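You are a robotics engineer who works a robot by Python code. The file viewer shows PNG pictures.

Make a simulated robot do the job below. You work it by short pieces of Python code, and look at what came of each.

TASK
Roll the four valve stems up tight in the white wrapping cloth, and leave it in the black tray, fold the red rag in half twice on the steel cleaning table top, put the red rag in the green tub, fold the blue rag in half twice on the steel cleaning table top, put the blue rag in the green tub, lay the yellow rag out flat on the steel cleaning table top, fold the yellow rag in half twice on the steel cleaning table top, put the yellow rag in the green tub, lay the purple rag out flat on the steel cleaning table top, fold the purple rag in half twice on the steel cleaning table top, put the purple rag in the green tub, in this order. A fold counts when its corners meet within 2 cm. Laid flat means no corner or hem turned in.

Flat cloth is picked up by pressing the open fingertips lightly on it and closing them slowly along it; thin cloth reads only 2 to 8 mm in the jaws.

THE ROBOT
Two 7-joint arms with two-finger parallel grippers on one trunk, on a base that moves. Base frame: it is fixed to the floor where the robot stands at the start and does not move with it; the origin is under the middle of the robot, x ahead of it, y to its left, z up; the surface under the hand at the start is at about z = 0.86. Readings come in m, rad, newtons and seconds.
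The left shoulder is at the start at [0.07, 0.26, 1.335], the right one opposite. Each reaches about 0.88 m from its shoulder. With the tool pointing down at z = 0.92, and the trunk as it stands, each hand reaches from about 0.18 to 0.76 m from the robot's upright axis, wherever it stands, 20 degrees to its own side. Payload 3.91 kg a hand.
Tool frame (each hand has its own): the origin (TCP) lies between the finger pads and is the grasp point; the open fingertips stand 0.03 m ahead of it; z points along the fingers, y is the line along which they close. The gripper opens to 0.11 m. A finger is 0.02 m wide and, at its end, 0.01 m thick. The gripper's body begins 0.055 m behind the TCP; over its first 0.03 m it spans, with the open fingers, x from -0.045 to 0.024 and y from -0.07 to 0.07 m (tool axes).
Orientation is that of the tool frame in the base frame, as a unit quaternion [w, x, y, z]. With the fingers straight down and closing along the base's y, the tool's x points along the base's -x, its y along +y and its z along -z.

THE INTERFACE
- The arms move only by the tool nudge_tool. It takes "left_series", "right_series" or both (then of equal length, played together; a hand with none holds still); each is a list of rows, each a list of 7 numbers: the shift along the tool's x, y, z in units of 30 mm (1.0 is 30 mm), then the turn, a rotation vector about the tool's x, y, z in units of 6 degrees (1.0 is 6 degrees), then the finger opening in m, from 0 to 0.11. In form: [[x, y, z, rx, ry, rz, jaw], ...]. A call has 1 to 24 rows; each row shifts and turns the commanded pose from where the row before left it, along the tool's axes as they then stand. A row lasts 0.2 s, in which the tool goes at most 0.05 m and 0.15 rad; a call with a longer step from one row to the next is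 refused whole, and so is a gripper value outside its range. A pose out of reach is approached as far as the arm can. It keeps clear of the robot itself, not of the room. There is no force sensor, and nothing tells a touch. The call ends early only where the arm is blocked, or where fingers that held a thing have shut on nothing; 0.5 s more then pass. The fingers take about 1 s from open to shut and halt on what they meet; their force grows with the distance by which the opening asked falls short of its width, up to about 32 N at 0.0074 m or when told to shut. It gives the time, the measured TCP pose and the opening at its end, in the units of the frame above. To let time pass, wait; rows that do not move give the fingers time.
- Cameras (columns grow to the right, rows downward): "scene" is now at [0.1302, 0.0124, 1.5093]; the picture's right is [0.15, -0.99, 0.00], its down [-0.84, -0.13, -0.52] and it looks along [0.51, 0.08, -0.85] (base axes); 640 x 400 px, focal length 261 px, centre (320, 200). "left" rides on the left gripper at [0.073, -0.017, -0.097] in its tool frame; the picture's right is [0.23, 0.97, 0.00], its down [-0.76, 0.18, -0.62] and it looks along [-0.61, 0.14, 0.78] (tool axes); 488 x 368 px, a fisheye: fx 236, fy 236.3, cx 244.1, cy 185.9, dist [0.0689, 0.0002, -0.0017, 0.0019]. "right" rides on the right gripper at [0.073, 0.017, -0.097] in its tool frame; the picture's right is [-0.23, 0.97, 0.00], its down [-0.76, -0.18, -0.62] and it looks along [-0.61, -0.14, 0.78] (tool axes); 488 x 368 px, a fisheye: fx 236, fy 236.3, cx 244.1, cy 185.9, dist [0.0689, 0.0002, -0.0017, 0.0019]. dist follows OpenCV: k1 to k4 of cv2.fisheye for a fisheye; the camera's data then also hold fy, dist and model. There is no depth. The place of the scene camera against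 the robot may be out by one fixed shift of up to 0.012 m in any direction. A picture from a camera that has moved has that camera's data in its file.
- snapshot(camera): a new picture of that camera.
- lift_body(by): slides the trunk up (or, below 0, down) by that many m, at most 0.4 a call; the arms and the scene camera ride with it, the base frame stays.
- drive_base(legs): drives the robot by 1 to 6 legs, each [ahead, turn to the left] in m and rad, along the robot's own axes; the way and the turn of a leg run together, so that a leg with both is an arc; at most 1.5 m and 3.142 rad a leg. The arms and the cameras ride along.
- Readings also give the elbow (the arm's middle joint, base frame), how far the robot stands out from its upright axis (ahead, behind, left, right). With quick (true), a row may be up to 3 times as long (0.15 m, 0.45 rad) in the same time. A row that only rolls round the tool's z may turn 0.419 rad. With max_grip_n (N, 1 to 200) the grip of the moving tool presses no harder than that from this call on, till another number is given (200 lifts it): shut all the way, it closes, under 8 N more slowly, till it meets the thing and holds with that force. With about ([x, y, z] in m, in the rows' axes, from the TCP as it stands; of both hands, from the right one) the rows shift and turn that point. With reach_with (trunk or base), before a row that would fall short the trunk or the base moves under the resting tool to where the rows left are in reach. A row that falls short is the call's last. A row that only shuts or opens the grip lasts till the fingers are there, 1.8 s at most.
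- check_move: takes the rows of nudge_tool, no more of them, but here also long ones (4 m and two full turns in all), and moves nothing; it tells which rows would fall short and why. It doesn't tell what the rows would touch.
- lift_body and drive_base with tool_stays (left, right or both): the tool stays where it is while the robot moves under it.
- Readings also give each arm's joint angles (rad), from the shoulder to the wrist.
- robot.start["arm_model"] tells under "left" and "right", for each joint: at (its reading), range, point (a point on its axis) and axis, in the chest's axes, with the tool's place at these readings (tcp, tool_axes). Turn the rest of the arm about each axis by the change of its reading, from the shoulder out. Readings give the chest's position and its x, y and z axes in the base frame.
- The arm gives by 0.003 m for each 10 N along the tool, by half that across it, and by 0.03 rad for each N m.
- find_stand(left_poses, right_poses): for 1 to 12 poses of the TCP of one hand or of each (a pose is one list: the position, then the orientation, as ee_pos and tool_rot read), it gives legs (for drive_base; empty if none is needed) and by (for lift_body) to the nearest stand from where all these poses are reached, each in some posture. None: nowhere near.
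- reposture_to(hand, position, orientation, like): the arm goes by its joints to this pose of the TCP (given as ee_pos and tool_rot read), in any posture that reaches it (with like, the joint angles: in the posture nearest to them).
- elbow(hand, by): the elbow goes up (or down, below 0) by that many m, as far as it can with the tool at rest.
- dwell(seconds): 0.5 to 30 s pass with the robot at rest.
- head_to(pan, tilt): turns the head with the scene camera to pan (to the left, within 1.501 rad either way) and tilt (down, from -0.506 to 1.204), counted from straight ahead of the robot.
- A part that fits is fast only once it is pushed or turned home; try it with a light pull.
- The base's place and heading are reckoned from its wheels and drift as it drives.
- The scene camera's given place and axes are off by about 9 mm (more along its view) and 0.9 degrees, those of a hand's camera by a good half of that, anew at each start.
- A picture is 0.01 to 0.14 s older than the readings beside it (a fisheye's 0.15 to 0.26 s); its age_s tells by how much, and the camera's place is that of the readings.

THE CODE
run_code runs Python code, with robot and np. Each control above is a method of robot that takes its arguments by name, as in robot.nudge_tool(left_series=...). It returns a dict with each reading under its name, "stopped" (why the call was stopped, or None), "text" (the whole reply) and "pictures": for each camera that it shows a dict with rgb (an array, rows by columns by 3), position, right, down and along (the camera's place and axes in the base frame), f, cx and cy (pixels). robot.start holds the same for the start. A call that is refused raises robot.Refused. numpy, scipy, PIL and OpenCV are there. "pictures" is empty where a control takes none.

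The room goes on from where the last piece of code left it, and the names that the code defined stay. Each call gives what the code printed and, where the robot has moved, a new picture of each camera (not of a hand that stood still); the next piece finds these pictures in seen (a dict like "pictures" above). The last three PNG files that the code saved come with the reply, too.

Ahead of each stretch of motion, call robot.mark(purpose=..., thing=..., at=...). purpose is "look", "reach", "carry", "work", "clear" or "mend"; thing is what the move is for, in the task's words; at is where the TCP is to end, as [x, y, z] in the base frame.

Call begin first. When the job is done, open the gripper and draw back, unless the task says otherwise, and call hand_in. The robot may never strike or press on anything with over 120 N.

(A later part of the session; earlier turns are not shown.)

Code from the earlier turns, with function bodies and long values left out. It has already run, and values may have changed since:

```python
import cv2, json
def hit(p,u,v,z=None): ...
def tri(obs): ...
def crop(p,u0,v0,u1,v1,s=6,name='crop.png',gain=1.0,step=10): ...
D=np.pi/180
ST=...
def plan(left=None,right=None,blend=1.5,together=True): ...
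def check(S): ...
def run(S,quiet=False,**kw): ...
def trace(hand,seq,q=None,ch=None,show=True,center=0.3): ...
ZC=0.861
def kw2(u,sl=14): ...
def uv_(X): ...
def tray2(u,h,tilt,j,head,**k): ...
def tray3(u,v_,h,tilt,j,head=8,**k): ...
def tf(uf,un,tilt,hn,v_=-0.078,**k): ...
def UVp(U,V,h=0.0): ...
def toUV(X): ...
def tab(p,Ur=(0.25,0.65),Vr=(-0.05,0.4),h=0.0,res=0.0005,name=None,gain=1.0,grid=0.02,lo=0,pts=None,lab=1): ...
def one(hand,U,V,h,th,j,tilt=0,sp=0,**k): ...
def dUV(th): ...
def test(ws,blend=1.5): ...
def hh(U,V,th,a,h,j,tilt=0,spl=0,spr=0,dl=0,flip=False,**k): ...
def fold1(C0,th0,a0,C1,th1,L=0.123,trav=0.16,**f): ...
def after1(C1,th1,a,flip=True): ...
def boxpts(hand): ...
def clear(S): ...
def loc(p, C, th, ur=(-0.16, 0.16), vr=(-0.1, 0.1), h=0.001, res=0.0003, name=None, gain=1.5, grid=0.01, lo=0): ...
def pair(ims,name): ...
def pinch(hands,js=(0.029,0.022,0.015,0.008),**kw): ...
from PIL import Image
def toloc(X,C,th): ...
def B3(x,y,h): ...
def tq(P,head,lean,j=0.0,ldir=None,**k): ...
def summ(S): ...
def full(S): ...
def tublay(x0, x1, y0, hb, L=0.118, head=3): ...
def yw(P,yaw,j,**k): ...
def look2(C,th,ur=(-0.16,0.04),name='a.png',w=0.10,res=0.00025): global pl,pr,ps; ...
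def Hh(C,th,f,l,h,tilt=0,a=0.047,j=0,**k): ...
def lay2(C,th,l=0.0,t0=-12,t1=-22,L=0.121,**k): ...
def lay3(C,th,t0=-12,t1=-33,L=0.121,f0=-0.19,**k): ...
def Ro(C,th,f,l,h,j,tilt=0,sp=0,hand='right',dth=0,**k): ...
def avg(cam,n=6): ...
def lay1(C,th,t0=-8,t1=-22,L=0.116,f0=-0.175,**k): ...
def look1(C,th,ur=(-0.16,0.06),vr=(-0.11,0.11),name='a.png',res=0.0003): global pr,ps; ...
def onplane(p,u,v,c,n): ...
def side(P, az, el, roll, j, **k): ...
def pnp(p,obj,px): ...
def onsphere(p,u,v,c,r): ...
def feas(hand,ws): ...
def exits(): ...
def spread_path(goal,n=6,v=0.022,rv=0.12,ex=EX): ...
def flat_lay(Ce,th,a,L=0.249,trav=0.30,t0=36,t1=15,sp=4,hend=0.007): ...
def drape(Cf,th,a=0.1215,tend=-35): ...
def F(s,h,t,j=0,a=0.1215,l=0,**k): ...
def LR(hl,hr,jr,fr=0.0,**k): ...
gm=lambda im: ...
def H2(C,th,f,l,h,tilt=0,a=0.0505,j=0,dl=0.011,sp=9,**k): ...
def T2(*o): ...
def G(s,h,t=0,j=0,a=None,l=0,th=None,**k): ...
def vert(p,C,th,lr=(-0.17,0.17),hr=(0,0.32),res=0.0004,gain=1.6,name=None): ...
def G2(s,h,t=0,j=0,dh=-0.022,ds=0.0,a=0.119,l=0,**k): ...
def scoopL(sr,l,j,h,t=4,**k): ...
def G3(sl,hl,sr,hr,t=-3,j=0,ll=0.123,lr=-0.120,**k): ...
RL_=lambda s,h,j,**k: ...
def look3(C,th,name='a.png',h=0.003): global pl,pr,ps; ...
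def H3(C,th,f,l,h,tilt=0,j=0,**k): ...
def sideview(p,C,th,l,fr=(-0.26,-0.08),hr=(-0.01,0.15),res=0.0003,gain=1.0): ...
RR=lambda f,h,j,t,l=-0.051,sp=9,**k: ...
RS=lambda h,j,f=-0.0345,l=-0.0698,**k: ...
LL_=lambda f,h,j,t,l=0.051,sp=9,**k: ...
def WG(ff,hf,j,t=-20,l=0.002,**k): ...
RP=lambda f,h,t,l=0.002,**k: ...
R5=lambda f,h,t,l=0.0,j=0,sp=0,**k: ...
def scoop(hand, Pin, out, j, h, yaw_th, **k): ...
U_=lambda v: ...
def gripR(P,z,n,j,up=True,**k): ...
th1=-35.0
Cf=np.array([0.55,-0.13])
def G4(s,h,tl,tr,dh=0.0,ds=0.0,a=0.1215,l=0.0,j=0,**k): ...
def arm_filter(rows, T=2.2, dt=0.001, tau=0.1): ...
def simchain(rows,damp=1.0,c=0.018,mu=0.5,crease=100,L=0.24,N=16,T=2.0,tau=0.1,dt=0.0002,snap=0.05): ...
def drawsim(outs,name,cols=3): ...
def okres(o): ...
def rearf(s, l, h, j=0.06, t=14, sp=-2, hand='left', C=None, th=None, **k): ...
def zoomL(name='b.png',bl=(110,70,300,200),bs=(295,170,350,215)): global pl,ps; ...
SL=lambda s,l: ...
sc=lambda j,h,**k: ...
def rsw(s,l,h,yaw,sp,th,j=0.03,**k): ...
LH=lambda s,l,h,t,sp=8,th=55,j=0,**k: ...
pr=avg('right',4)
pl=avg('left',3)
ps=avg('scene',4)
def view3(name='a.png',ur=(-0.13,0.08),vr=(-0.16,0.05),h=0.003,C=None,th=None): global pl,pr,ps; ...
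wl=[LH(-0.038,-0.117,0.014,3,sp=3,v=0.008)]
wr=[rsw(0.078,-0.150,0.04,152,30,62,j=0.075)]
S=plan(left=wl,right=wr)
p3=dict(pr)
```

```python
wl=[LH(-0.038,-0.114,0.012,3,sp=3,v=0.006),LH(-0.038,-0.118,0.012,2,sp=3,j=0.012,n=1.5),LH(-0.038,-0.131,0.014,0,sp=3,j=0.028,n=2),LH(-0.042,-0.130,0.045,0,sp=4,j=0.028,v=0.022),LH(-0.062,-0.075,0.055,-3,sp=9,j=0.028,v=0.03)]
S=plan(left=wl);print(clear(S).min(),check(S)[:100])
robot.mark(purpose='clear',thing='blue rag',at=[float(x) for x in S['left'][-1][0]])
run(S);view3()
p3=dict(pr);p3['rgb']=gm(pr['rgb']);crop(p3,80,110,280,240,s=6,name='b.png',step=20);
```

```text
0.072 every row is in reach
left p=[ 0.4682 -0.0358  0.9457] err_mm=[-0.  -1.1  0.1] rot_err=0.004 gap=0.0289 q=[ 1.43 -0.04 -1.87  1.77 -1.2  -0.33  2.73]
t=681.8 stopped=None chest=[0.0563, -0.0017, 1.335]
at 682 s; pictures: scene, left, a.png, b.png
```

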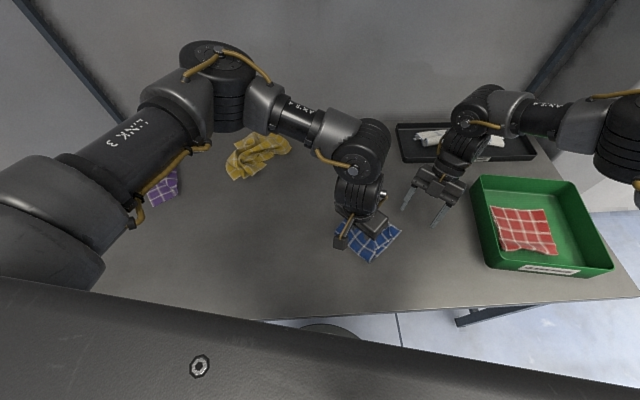

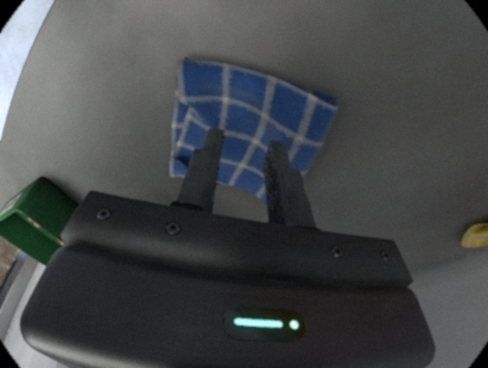

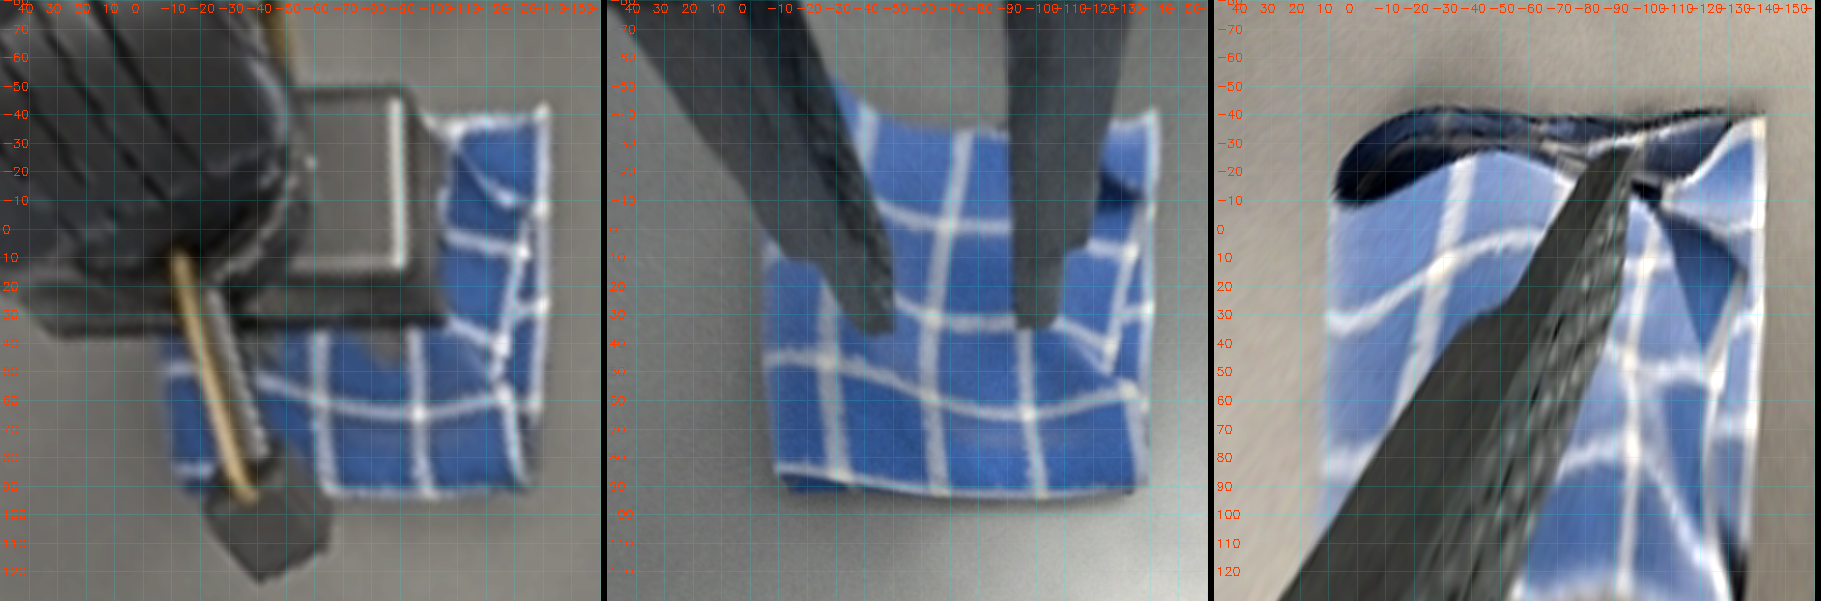

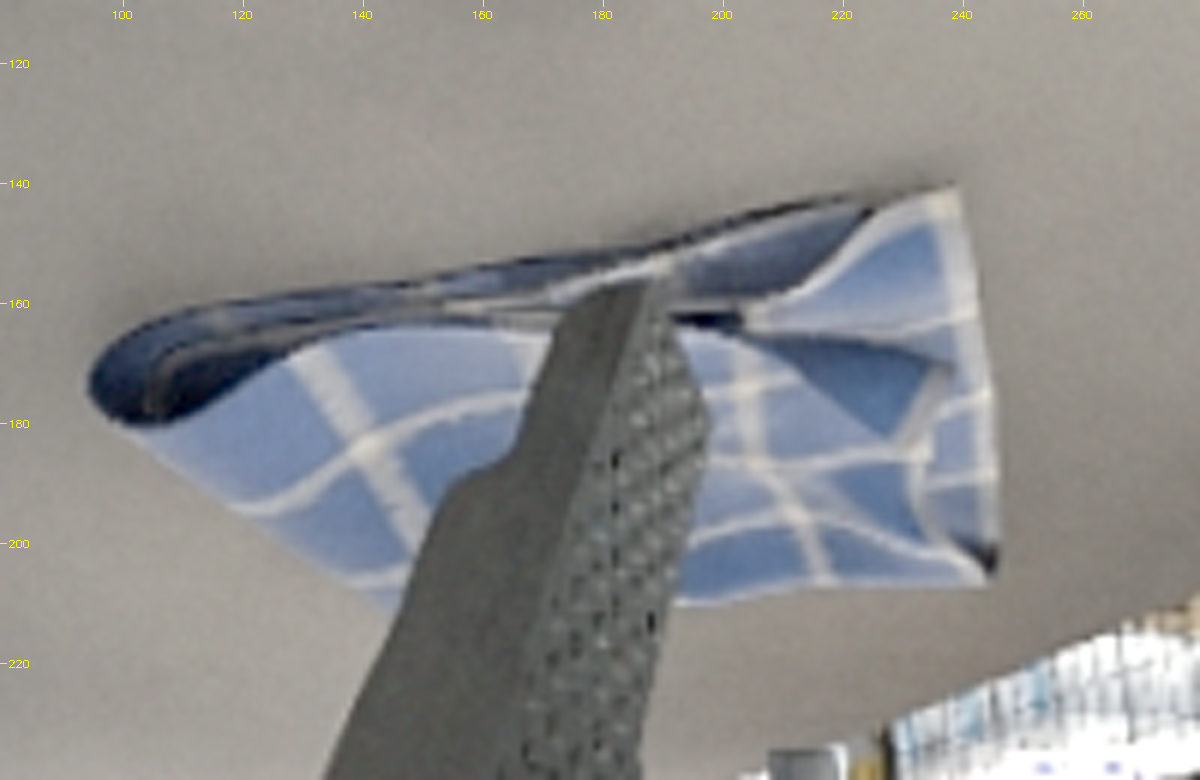

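```python
pr=avg('right',8);pl=avg('left',6);ps=avg('scene',10)
q=lambda p:dict(p,rgb=gm(p['rgb']))
pair([crop(q(ps),375,215,410,250,s=16,name=None,step=5),crop(q(pl),160,125,210,190,s=10,name=None,step=5),crop(q(pr),195,135,255,200,s=10,name=None,step=5)],'a.png')
for p in(ps,pl,pr): print(toloc(p['position'],Cf,th1))
```

```text
[-0.3262 -0.197   0.6516]
[-0.156  -0.0859  0.1763]
[ 0.202  -0.1484  0.108 ]
at 682 s; pictures: a.png
```

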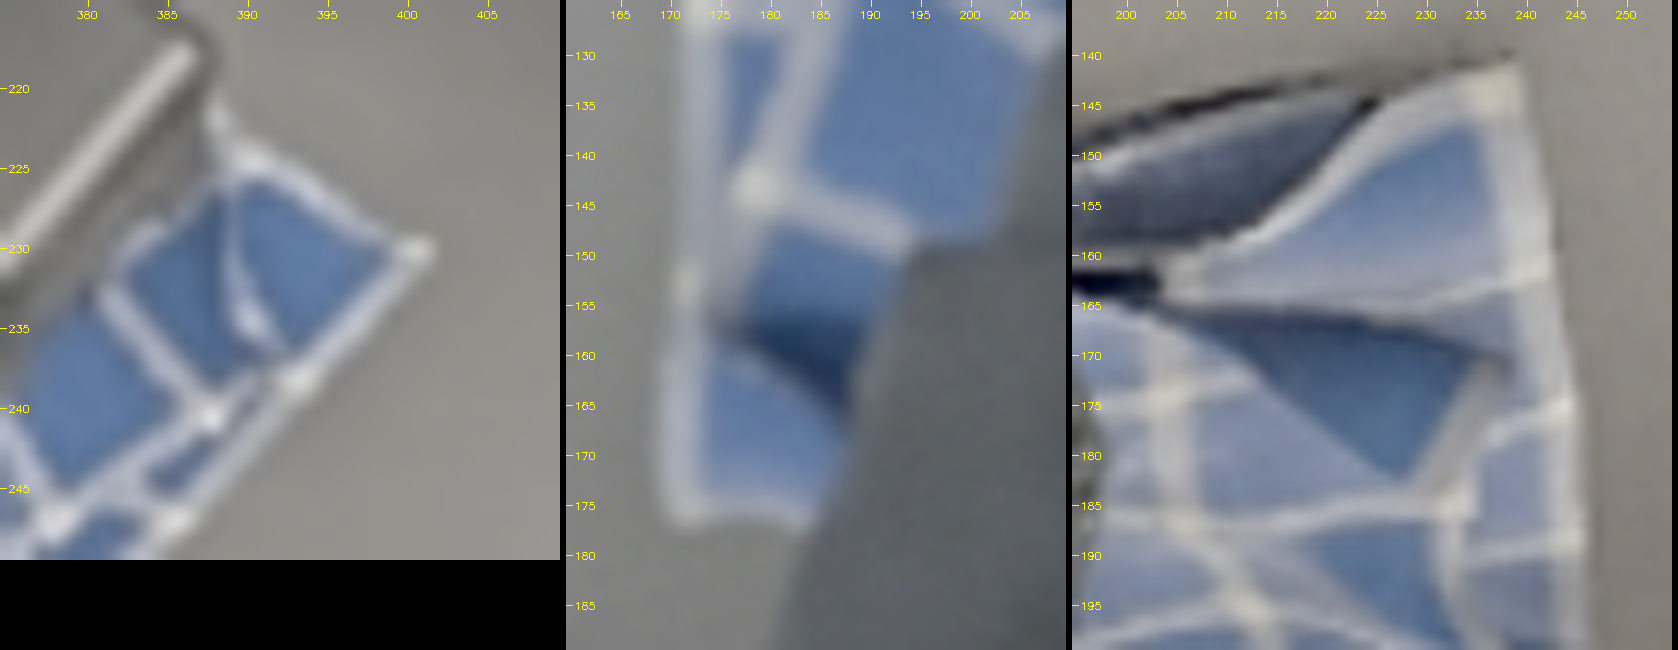

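```python
def TL_(*o):
    X,e=tri(list(o));return np.round(toloc(X,Cf,th1)*1000,1),[float(x) for x in e]
print('tip',TL_((ps,390.3,234.3),(pr,229.5,183.5)),TL_((ps,390.3,234.3),(pl,174,158)),TL_((pl,174,158),(pr,229.5,183.5)))
print('base',TL_((ps,390.5,238),(pr,237,171)))
print('row7',TL_((ps,387.7,240.5),(pl,178.5,143.5)))
print('TL',TL_((ps,400.7,230),(pr,236.5,143.5),(pl,170.5,175.5)))
print('TLrow1',TL_((ps,393,238.3),(pr,240.5,161),(pl,171.5,153)))
print('top col1 edge',TL_((ps,388,222),(pr,202.5,166.5)))
```

```text
tip (array([   1.1, -128.4,   22.9]), [0.0006, 0.0006]) (array([   0.6, -131.1,   18.5]), [0.0034, 0.0034]) (array([  -5.1, -129.7,   20.9]), [0.0026, 0.0026])
base (array([  -0.8, -135.2,   10.4]), [0.0008, 0.0008])
row7 (array([  -8.7, -133. ,    4.1]), [0.0003, 0.0003])
TL (array([  39.2, -140.5,    4.9]), [0.0012, 0.0002, 0.0012])
TLrow1 (array([   6. , -140. ,    3.9]), [0.001, 0.0007, 0.0005])
top col1 edge (array([  28.8, -105.8,   16.4]), [0.0036, 0.0036])
at 682 s; pictures: none, as the robot has not moved
```

```python
RH=lambda s,l,h,j,t=0,sp=3,th=None,**k:one('right',*SL(s,l),h,th1 if th is None else th,j,tilt=t,sp=sp,**k)
wl=[LH(-0.07,-0.035,0.058,-2,sp=9,th=25,j=0.03),LH(-0.078,-0.005,0.055,0,sp=9,th=-5,j=0.034),LH(-0.082,0.008,0.048,0,sp=9,th=-35,j=0.036)]
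wr=[RH(0.045,-0.16,0.055,0.062,sp=20,th=28,v=0.035),RH(0.0,-0.148,0.055,0.05,sp=10,th=-5,v=0.035),RH(-0.045,-0.118,0.036,0.045,sp=3,v=0.03)]
S=plan(left=wl,right=wr);print(clear(S),check(S)[:100]);print(trace('left',S['left'],show=False)[::4]);print(trace('right',S['right'],show=False)[::3])
```

```text
[0.104 0.105 0.106 0.108 0.112 0.113 0.111 0.108 0.105 0.101 0.093 0.081 0.07  0.06  0.057] every row is in reach
[[ 1.4622 -0.0334 -1.9118  1.7791 -1.1463 -0.2965  2.6978  0.0547  0.    ]
 [ 1.4861  0.0703 -1.9284  1.7948 -1.0807 -0.2227  2.1722  0.1348  0.    ]
 [ 1.4969  0.14   -1.9463  1.783  -1.0464 -0.1555  1.6399  0.1322  0.    ]
 [ 1.5034  0.1586 -1.9713  1.7232 -1.0335 -0.0536  1.0827  0.1406  0.    ]]
[[ 1.4898  0.3669 -2.0914  1.3017 -1.059   0.5758 -0.0725  0.154   0.    ]
 [ 1.4614  0.5469 -1.9397  1.6379 -0.9983  0.2535  0.4243  0.1628  0.    ]
 [ 1.4341  0.589  -1.8758  1.8775 -1.0038 -0.0429  0.9423  0.1836  0.    ]
 [ 1.4723  0.4727 -1.9434  2.0115 -1.039  -0.2492  1.5422  0.2071  0.    ]
 [ 1.4928  0.2704 -2.0183  1.9901 -1.0844 -0.296   2.1195  0.1865  0.    ]]
at 682 s; pictures: scene
```

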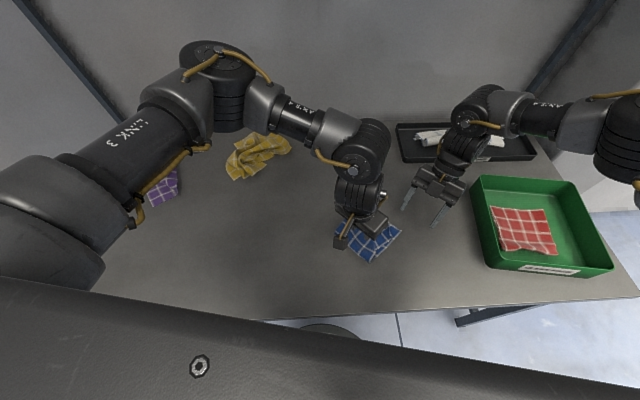

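```python
robot.mark(purpose='mend',thing='blue rag',at=[float(x) for x in S['right'][-1][0]])
run(S);view3(ur=(-0.12,0.07),vr=(-0.16,0.03))
crop(q(pr),120,70,370,220,s=5,name='b.png',step=20);
```

```text
left p=[0.5053 0.0443 0.9384] err_mm=[ 0.2 -0.3 -0.2] rot_err=0.005 gap=0.0350 q=[ 1.56  0.12 -2.08  1.71 -0.93  0.02  0.95]
right p=[ 0.4605 -0.0852  0.9263] err_mm=[ 0.9 -0.3 -0.7] rot_err=0.004 gap=0.0449 q=[ 1.4   0.23 -1.9   1.94 -1.24 -0.32  2.3 ]
t=685.3 stopped=None chest=[0.0563, -0.0012, 1.3356]
at 685 s; pictures: scene, right, left, a.png, b.png
```

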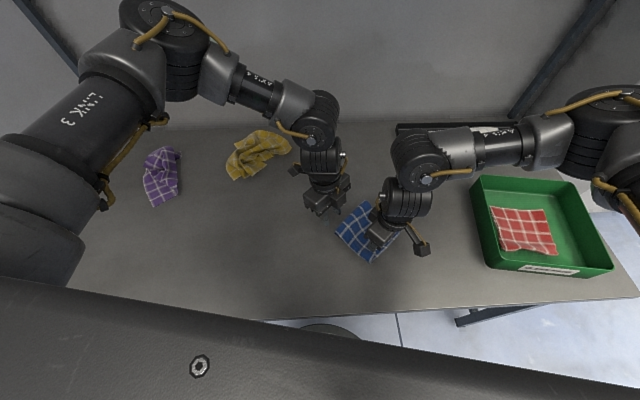

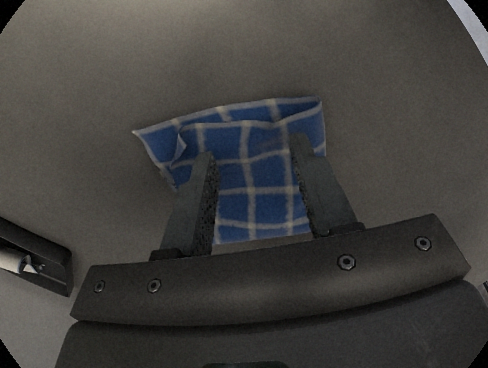

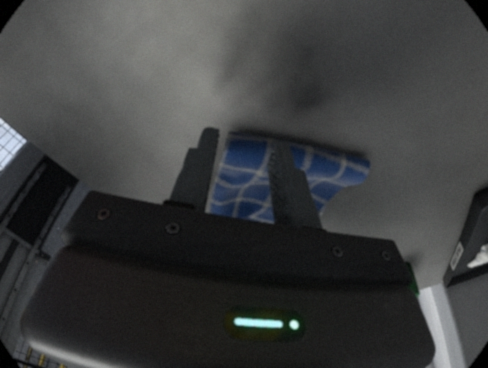

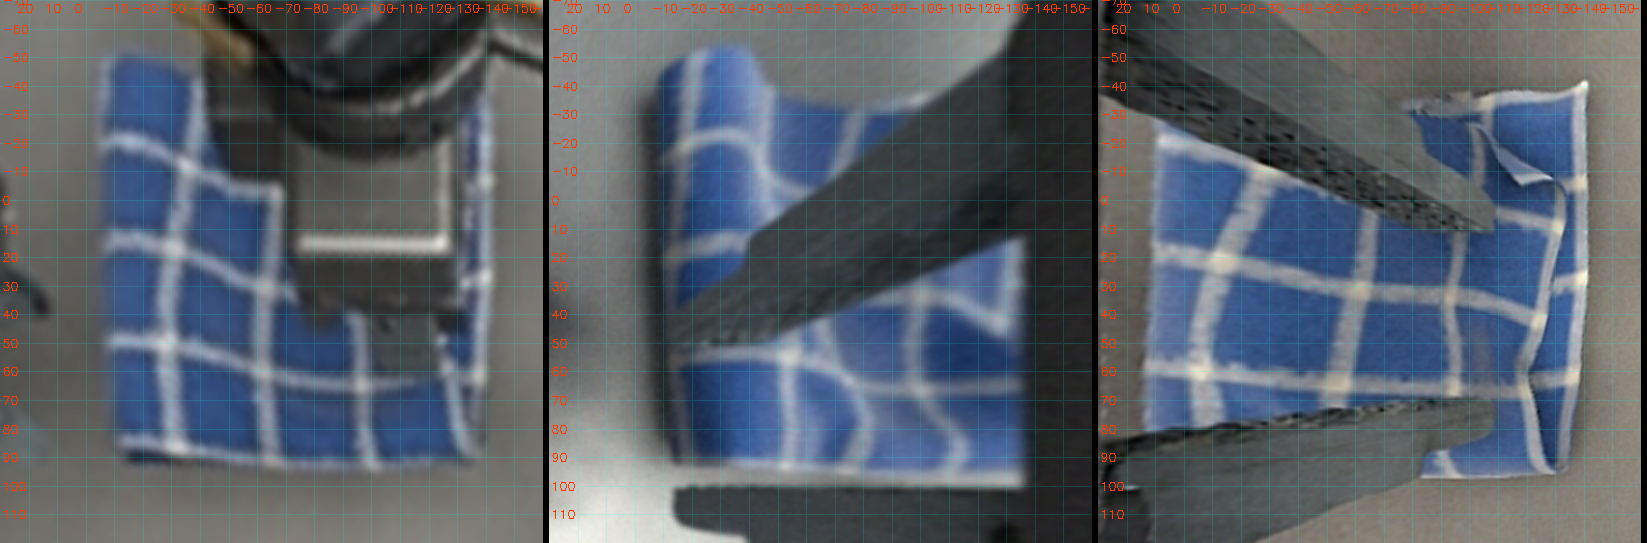

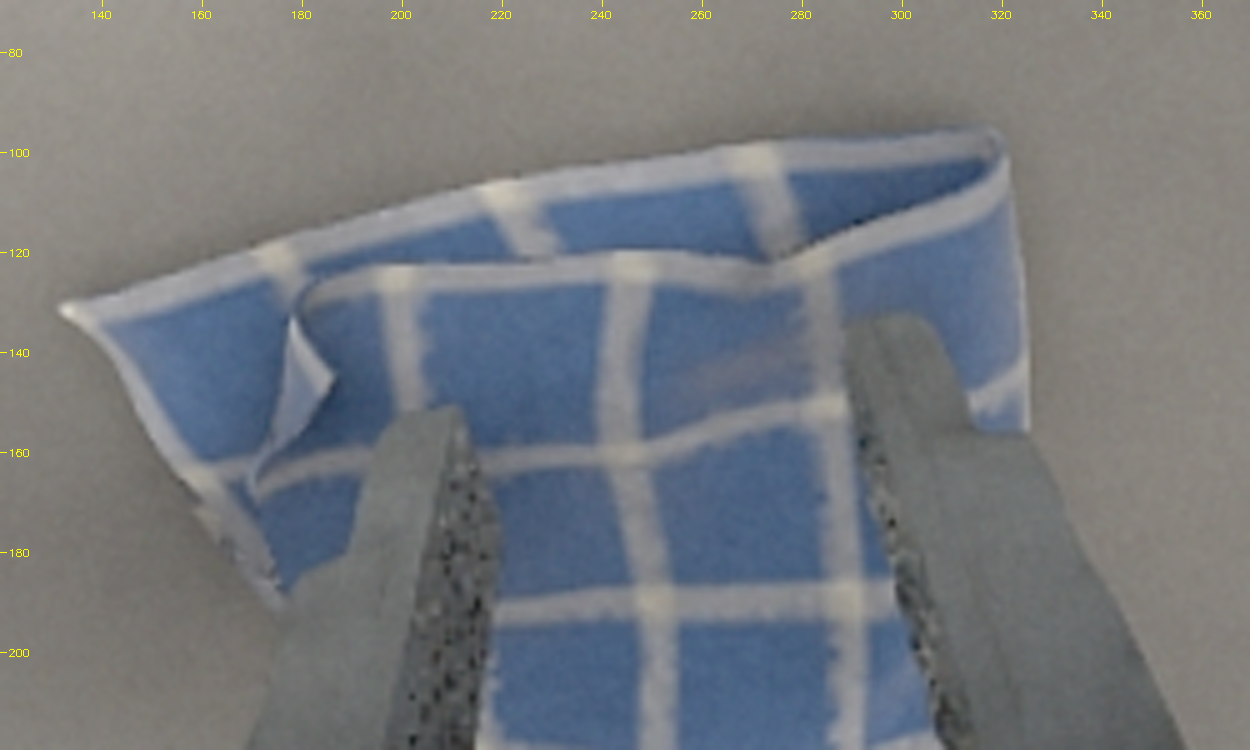

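```python
wr=[RH(-0.045,-0.119,0.010,0.045,v=0.012),RH(-0.045,-0.119,0.0012,0.045,v=0.005)]
S=plan(right=wr,blend=1.0)
S['right']+=[(w['p'],w['R'],w['j']) for w in [RH(-0.045+(j-0.045)/2,-0.119,0.0012,j) for j in(0.049,0.053,0.057,0.060)]+[RH(-0.0375,-0.119,0.0014,0.060)]]
robot.mark(purpose='mend',thing='blue rag',at=[float(x) for x in S['right'][-1][0]])
run(S);p1=avg('right',4)
wr=[RH(-0.0375,-0.119,0.010,0.060,v=0.006),RH(-0.024,-0.122,0.0095,0.060,v=0.007),RH(-0.016,-0.124,0.004,0.060,v=0.005),RH(-0.015,-0.124,0.001,0.060,v=0.003,n=2)]
run(plan(right=wr,blend=1.0));p2=avg('right',4)
run(plan(right=[RH(-0.016,-0.124,0.014,0.060,v=0.012),RH(-0.04,-0.122,0.036,0.05,sp=5,v=0.02)],blend=1.0));pr=avg('right',5)
Image.fromarray(np.vstack([crop(q(p),120,85,370,200,s=4,name=None,step=20) for p in(p1,p2,pr)])).save('b.png')
```

```text
right p=[ 0.465  -0.0889  0.8944] err_mm=[-0.1  1.2  2. ] rot_err=0.007 gap=0.0592 q=[ 1.34  0.23 -1.92  1.86 -1.2  -0.36  2.21]
t=687.4 stopped=None chest=[0.0553, -0.0007, 1.3356]
right p=[ 0.4809 -0.1066  0.8944] err_mm=[0.2 0.5 2.4] rot_err=0.003 gap=0.0598 q=[ 1.34  0.28 -1.92  1.83 -1.18 -0.34  2.13]
t=689.3 stopped=None chest=[0.0556, -0.001, 1.3358]
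right p=[ 0.4615 -0.0921  0.9261] err_mm=[ 0.7 -0.2 -0.8] rot_err=0.003 gap=0.0493 q=[ 1.4   0.26 -1.9   1.97 -1.22 -0.36  2.29]
t=691.0 stopped=None chest=[0.0564, -0.001, 1.3348]
at 691 s; pictures: scene, right, b.png
```

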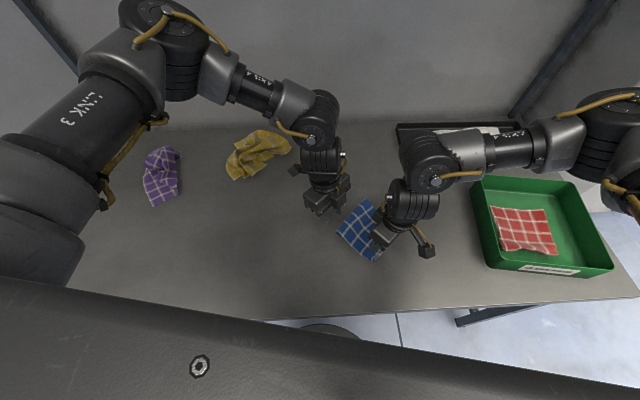

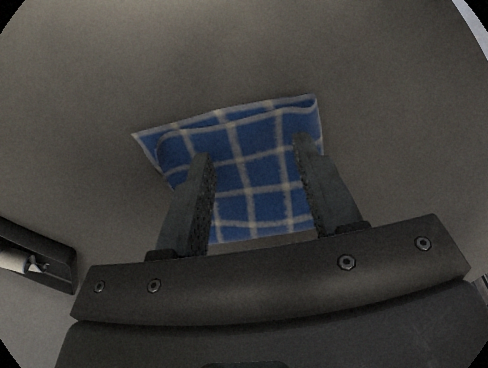

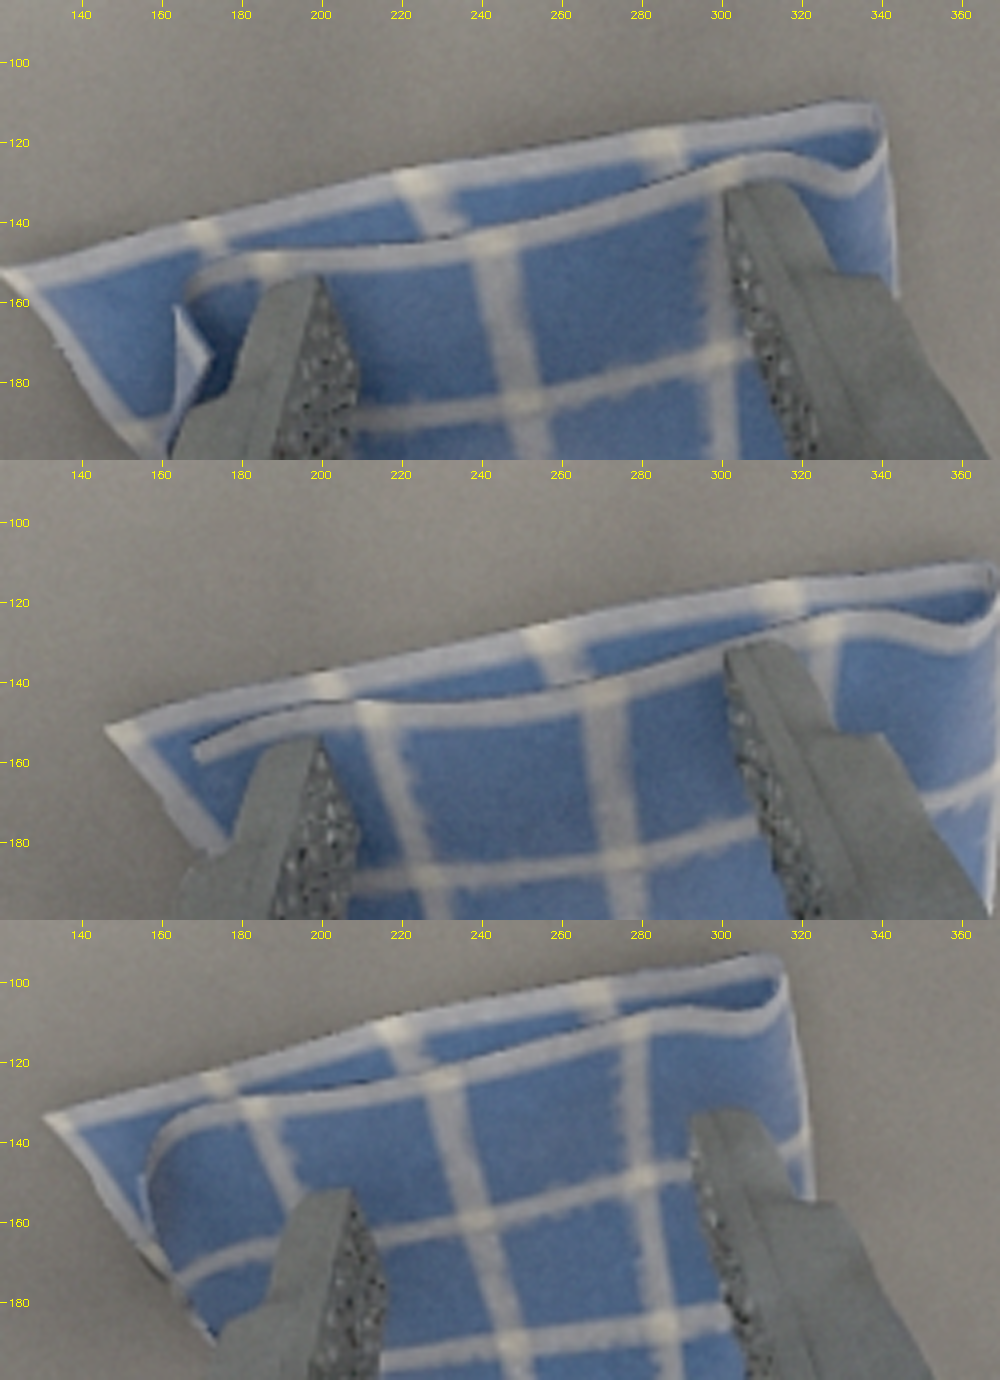

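```python
pr=avg('right',10);pl=avg('left',6);ps=avg('scene',10)
pair([crop(q(ps),380,215,415,250,s=16,name=None,step=5),crop(q(pr),125,115,205,195,s=10,name=None,step=5)],'a.png')
print(toloc(pr['position'],Cf,th1))
for nm,uv in(('tip',(156,150)),('row7',(183.5,131.5)),('TL',(133,134)),('col1 edge',(163,176)),('bend',(168,134))):
    print(nm,[np.round(toloc(hit(pr,*uv,z=ZC+h_),Cf,th1)*1000,1) for h_ in(0.004,0.012,0.02)])
```

```text
[-0.0512 -0.2057  0.1498]
tip [array([  34.7, -123.9,    4. ]), array([  30. , -128.4,   12. ]), array([  25.3, -132.9,   20. ])]
row7 [array([   7.6, -133. ,    4. ]), array([   4.4, -137. ,   12. ]), array([   1.1, -141. ,   20. ])]
TL [array([  45.6, -142.3,    4. ]), array([  40.3, -145.8,   12. ]), array([  35. , -149.3,   20. ])]
col1 edge [array([ 41.2, -98.2,   4. ]), array([  36.2, -104.1,   12. ]), array([  31.1, -110. ,   20. ])]
bend [array([  19.5, -134.3,    4. ]), array([  15.6, -138.2,   12. ]), array([  11.7, -142.1,   20. ])]
at 691 s; pictures: a.png
```

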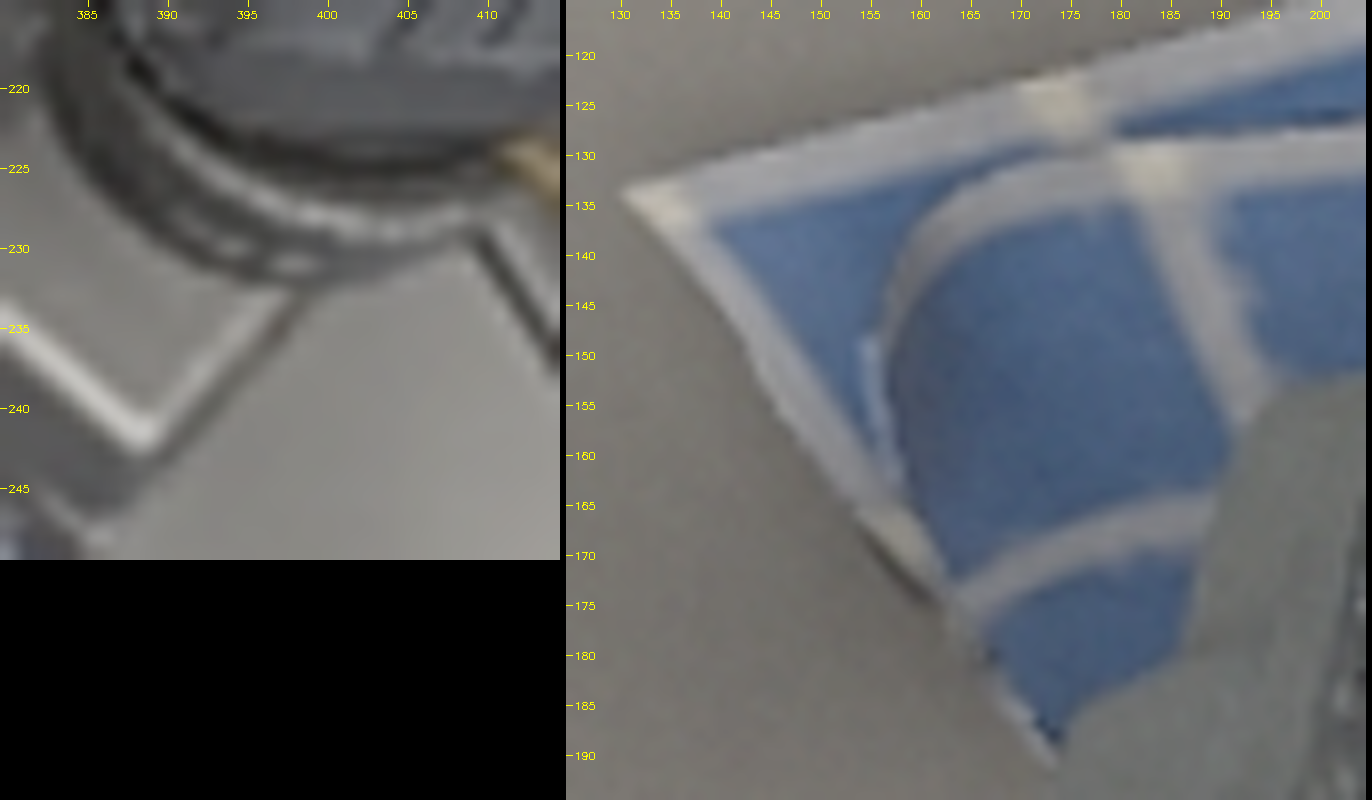

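```python
nn=np.array([np.cos(20*D),-np.sin(20*D)]);mm=np.array([np.sin(20*D),np.cos(20*D)])
def NF(nf,h,j,m=-0.1097,**k):
    # nf: place of the front finger's inner face along nn
    c=(nf-j/2)*nn+m*mm;return RH(c[0],c[1],h,j,sp=1,th=th1-20,**k)
wr=[NF(0.040,0.030,0.026,v=0.018),NF(0.042,0.0115,0.026,v=0.012),NF(0.060,0.0095,0.026,v=0.007),NF(0.0725,0.0065,0.026,v=0.005),NF(0.0732,0.0008,0.026,v=0.004)]
S=plan(right=wr,blend=1.0);print(clear(S).min(),check(S)[:60]);print(trace('right',S['right'],show=False)[-1])
robot.mark(purpose='mend',thing='blue rag',at=[float(x) for x in S['right'][-1][0]])
run(S);p1=avg('right',5)
crop(q(p1),170,95,330,200,s=7,name='b.png');
```

```text
0.027 every row is in reach
[ 1.3948  0.2876 -1.9801  1.7428 -1.1314 -0.2554  2.3993  0.006   0.    ]
right p=[ 0.5104 -0.1254  0.8941] err_mm=[ 1.2 -0.1  2.3] rot_err=0.006 gap=0.0255 q=[ 1.36  0.3  -1.91  1.73 -1.19 -0.27  2.37]
t=694.0 stopped=None chest=[0.0556, -0.0012, 1.3351]
at 694 s; pictures: scene, right, b.png
```

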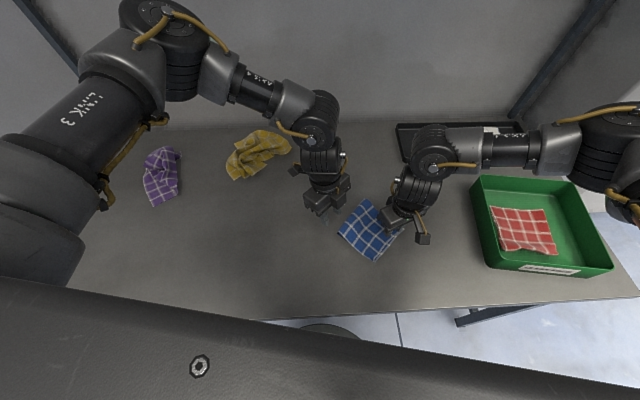

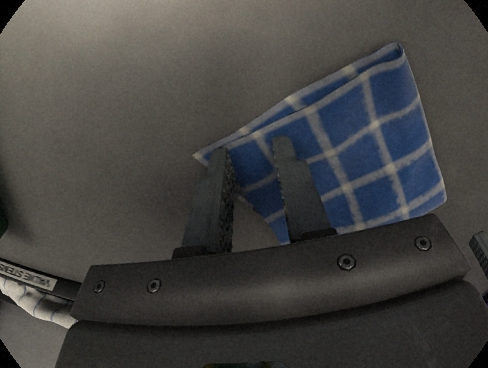

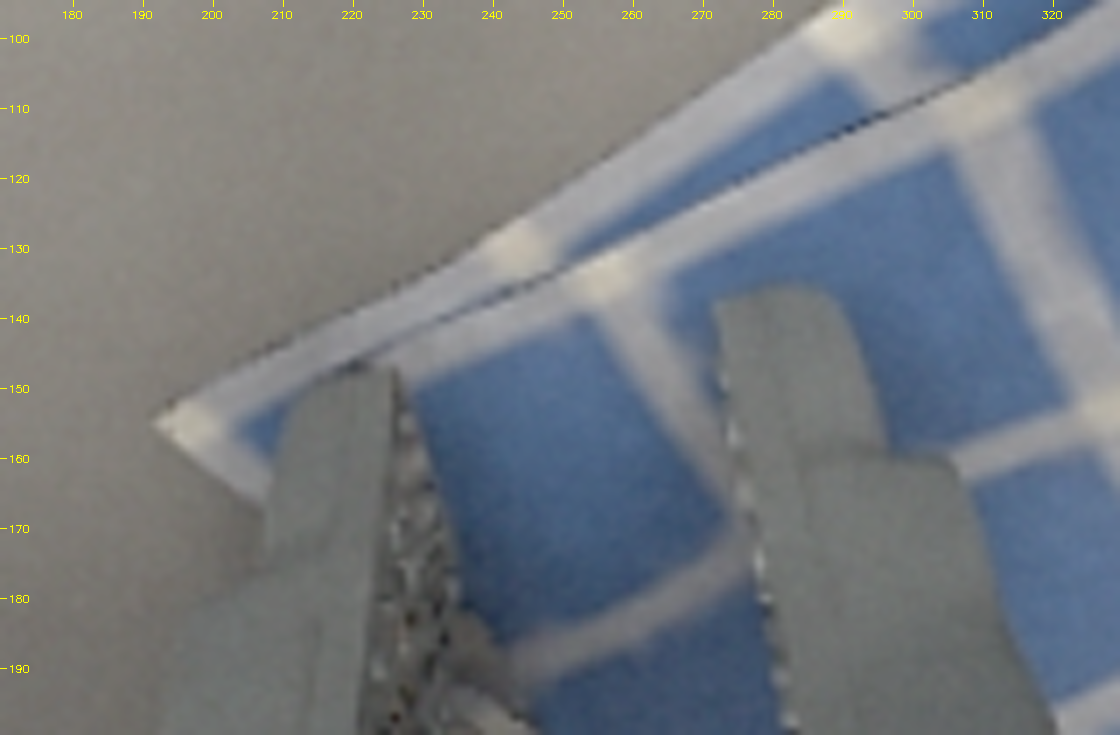

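```python
S={'right':[(w['p'],w['R'],w['j']) for w in [NF(0.0732,0.0008,j) for j in(0.022,0.018,0.0145)]+[NF(0.0732,0.001,0.0145)]]}
robot.mark(purpose='mend',thing='blue rag',at=[float(x) for x in S['right'][-1][0]])
run(S);p1=avg('right',5)
crop(q(p1),180,95,330,200,s=7,name='b.png');
```

```text
right p=[ 0.5134 -0.1299  0.8941] err_mm=[0.9 0.2 2.1] rot_err=0.004 gap=0.0136 q=[ 1.36  0.32 -1.91  1.73 -1.18 -0.27  2.36]
t=695.1 stopped=None chest=[0.0555, -0.001, 1.3351]
at 695 s; pictures: scene, right, b.png
```

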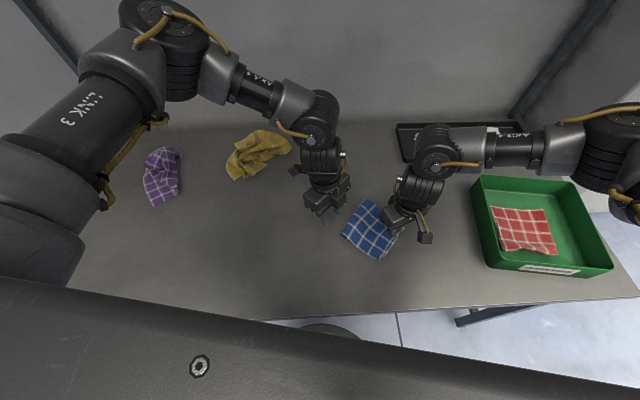

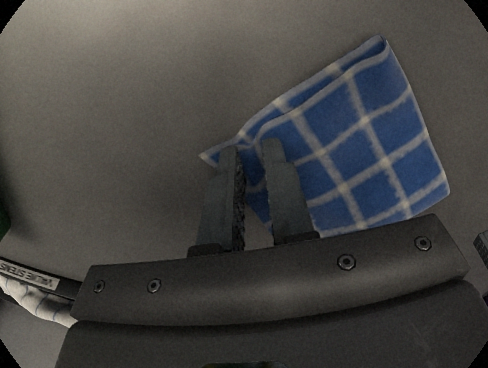

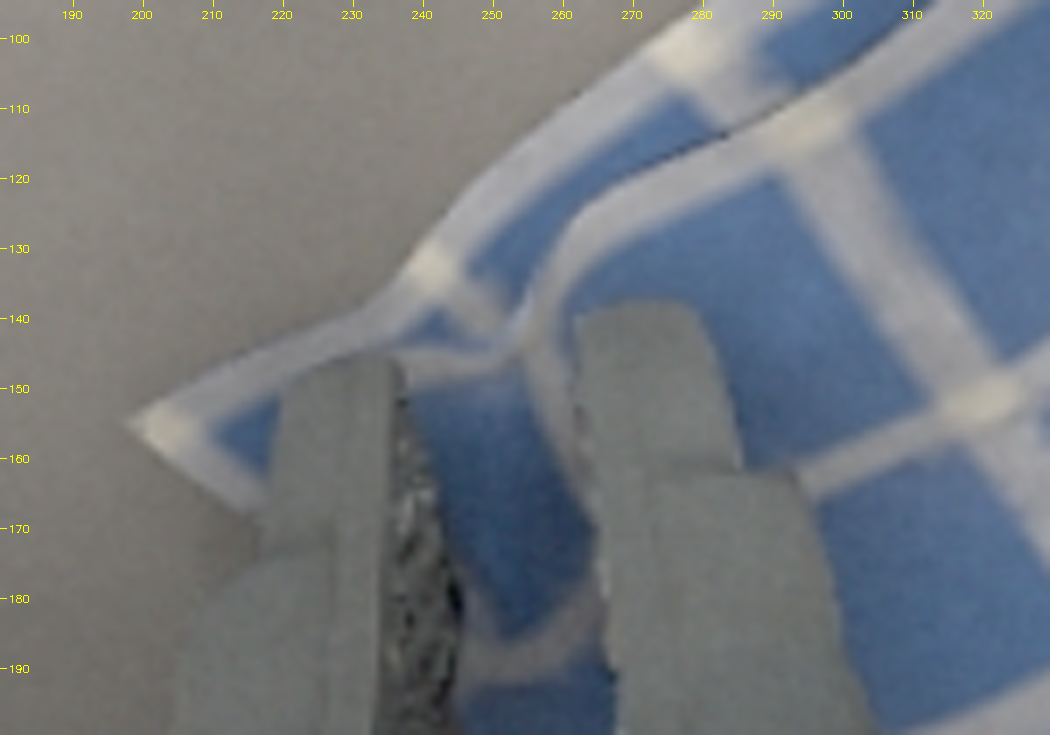

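```python
r=robot.dwell(seconds=2.0);ST['rd']=r
robot.mark(purpose='clear',thing='blue rag',at=[float(x) for x in NF(0.066,0.03,0.03)['p']])
run(plan(right=[NF(0.074,0.010,0.0145,v=0.008),NF(0.074,0.024,0.022,v=0.015),NF(0.060,0.034,0.034,m=-0.10,v=0.018)],blend=1.0));pr=avg('right',8)
crop(q(pr),150,70,330,200,s=7,name='b.png');
```

```text
right p=[ 0.5081 -0.1063  0.924 ] err_mm=[ 0.8 -0.6 -1. ] rot_err=0.004 gap=0.0343 q=[ 1.4   0.27 -1.87  1.78 -1.25 -0.24  2.46]
t=698.7 stopped=None chest=[0.0563, -0.0016, 1.3351]
at 699 s; pictures: scene, right, b.png
```

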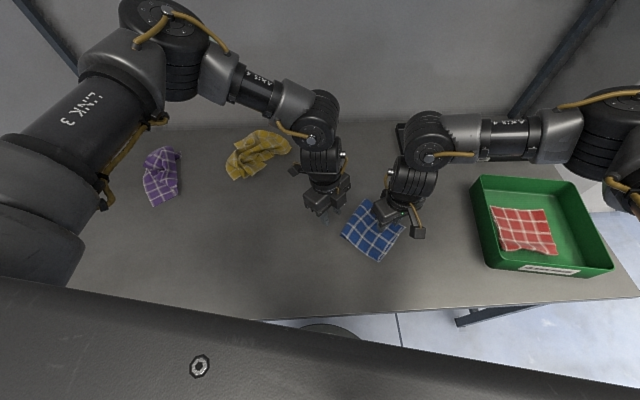

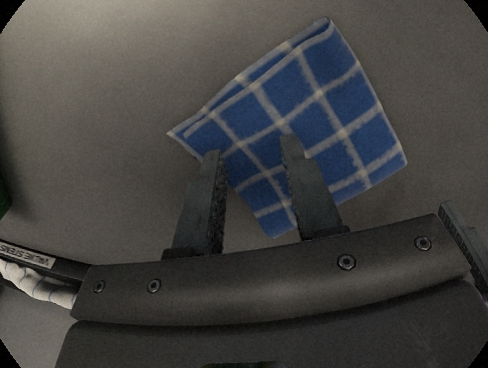

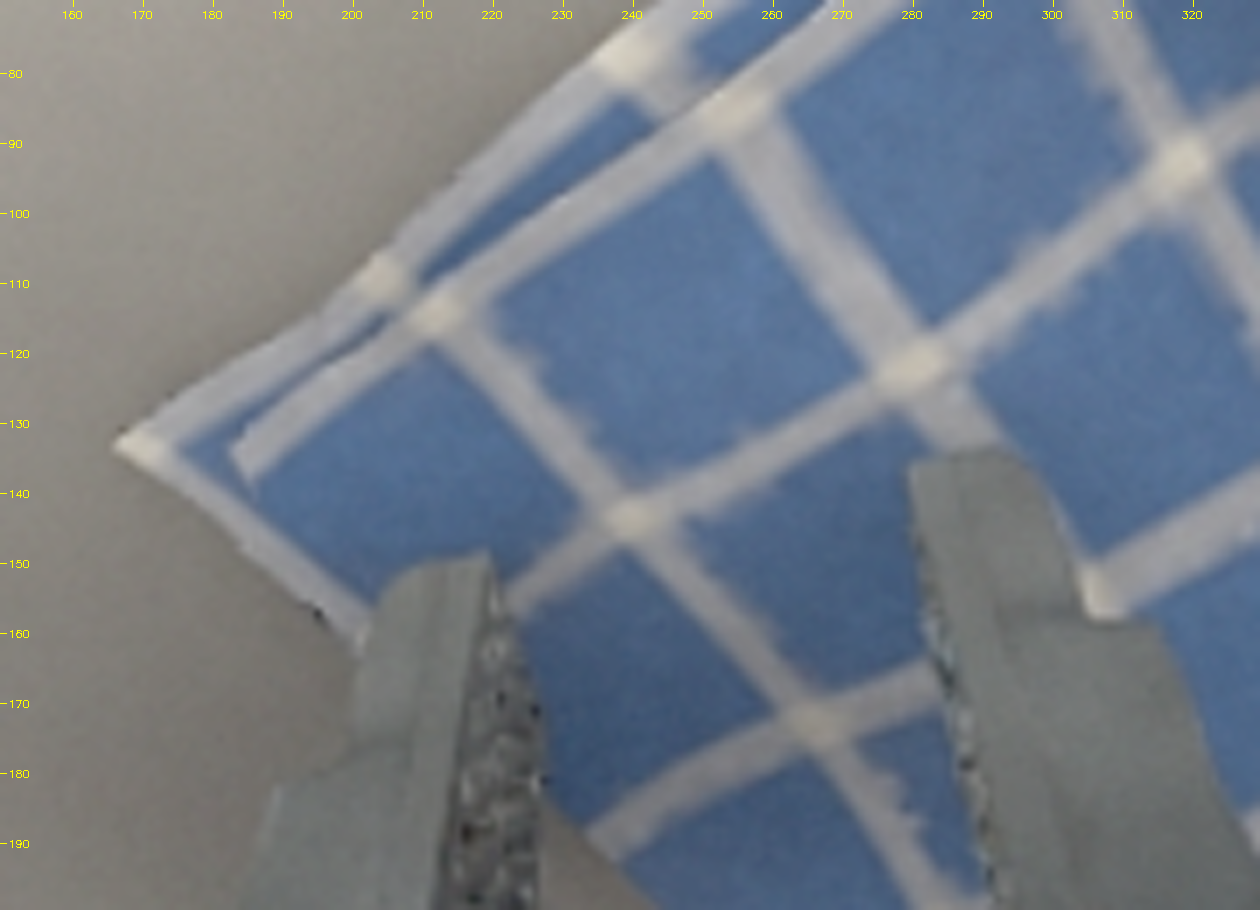

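```python
view3(ur=(-0.12,0.08),vr=(-0.17,0.02),h=0.004)
for nm,uv,h_ in(('BL',(183.5,134),0.007),('TL',(166.5,133),0.004),('low edge',(195,157),0.002)):
    print(nm,np.round(toloc(hit(pr,*uv,z=ZC+h_),Cf,th1)*1000,1))
```

```text
BL [  45.6 -137.     7. ]
TL [  56.8 -144.2    4. ]
low edge [  54.1 -115.7    2. ]
at 699 s; pictures: a.png
```

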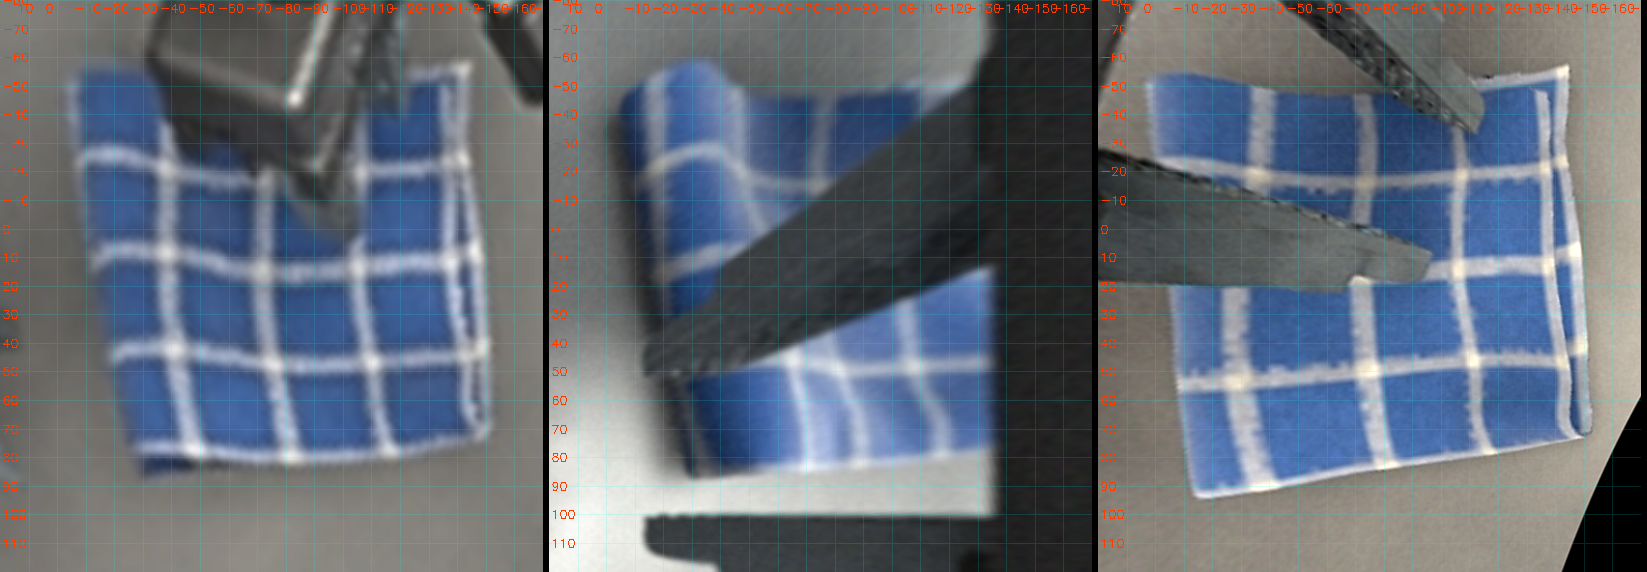

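```python
th5=-28.0;E5=SL(-0.0805,-0.086);d5=dUV(th5)
Pin=E5+0.019*d5
sc=lambda j,h,t=5,**k:scoop('right',Pin,th5+180,j,h,th5,tilt=t,**k)
wr=[RH(-0.03,-0.10,0.042,0.036,th=-42,v=0.025),sc(0.036,0.028,v=0.02)]
wl=[one('left',0.53,0.03,0.075,-25,0.036,sp=6),one('left',0.56,0.16,0.10,-10,0.036,sp=3)]
S=plan(left=wl,right=wr);print(clear(S),check(S)[:60]);print(trace('right',S['right'],show=False)[-1])
robot.mark(purpose='reach',thing='blue rag',at=[float(x) for x in sc(0.036,0.0)['p']])
run(S);pr=avg('right',5);ps=avg('scene',4)
pair([loc(p,E5,th5,ur=(-0.04,0.16),vr=(-0.09,0.09),res=0.0003,gain=g,h=0.004) for p,g in((ps,1.6),(pr,1.9))],'a.png')
```

```text
[0.036 0.071 0.11  0.145 0.177 0.205 0.215] every row is in reach
[ 1.4971 -0.0358 -2.0782  1.8675 -1.1688 -0.2736  2.3806  0.0239  0.    ]
left p=[0.5148 0.2736 0.9911] err_mm=[ 0.  -0.9  0.1] rot_err=0.001 gap=0.0350 q=[ 1.76  0.66 -2.19  1.99 -1.   -0.04  1.09]
right p=[ 0.4494 -0.0371  0.9179] err_mm=[ 1.1 -0.8 -1. ] rot_err=0.002 gap=0.0343 q=[ 1.46 -0.01 -2.03  1.86 -1.22 -0.3   2.36]
t=700.5 stopped=None chest=[0.0565, -0.0013, 1.335]
at 701 s; pictures: scene, right, left, a.png
```

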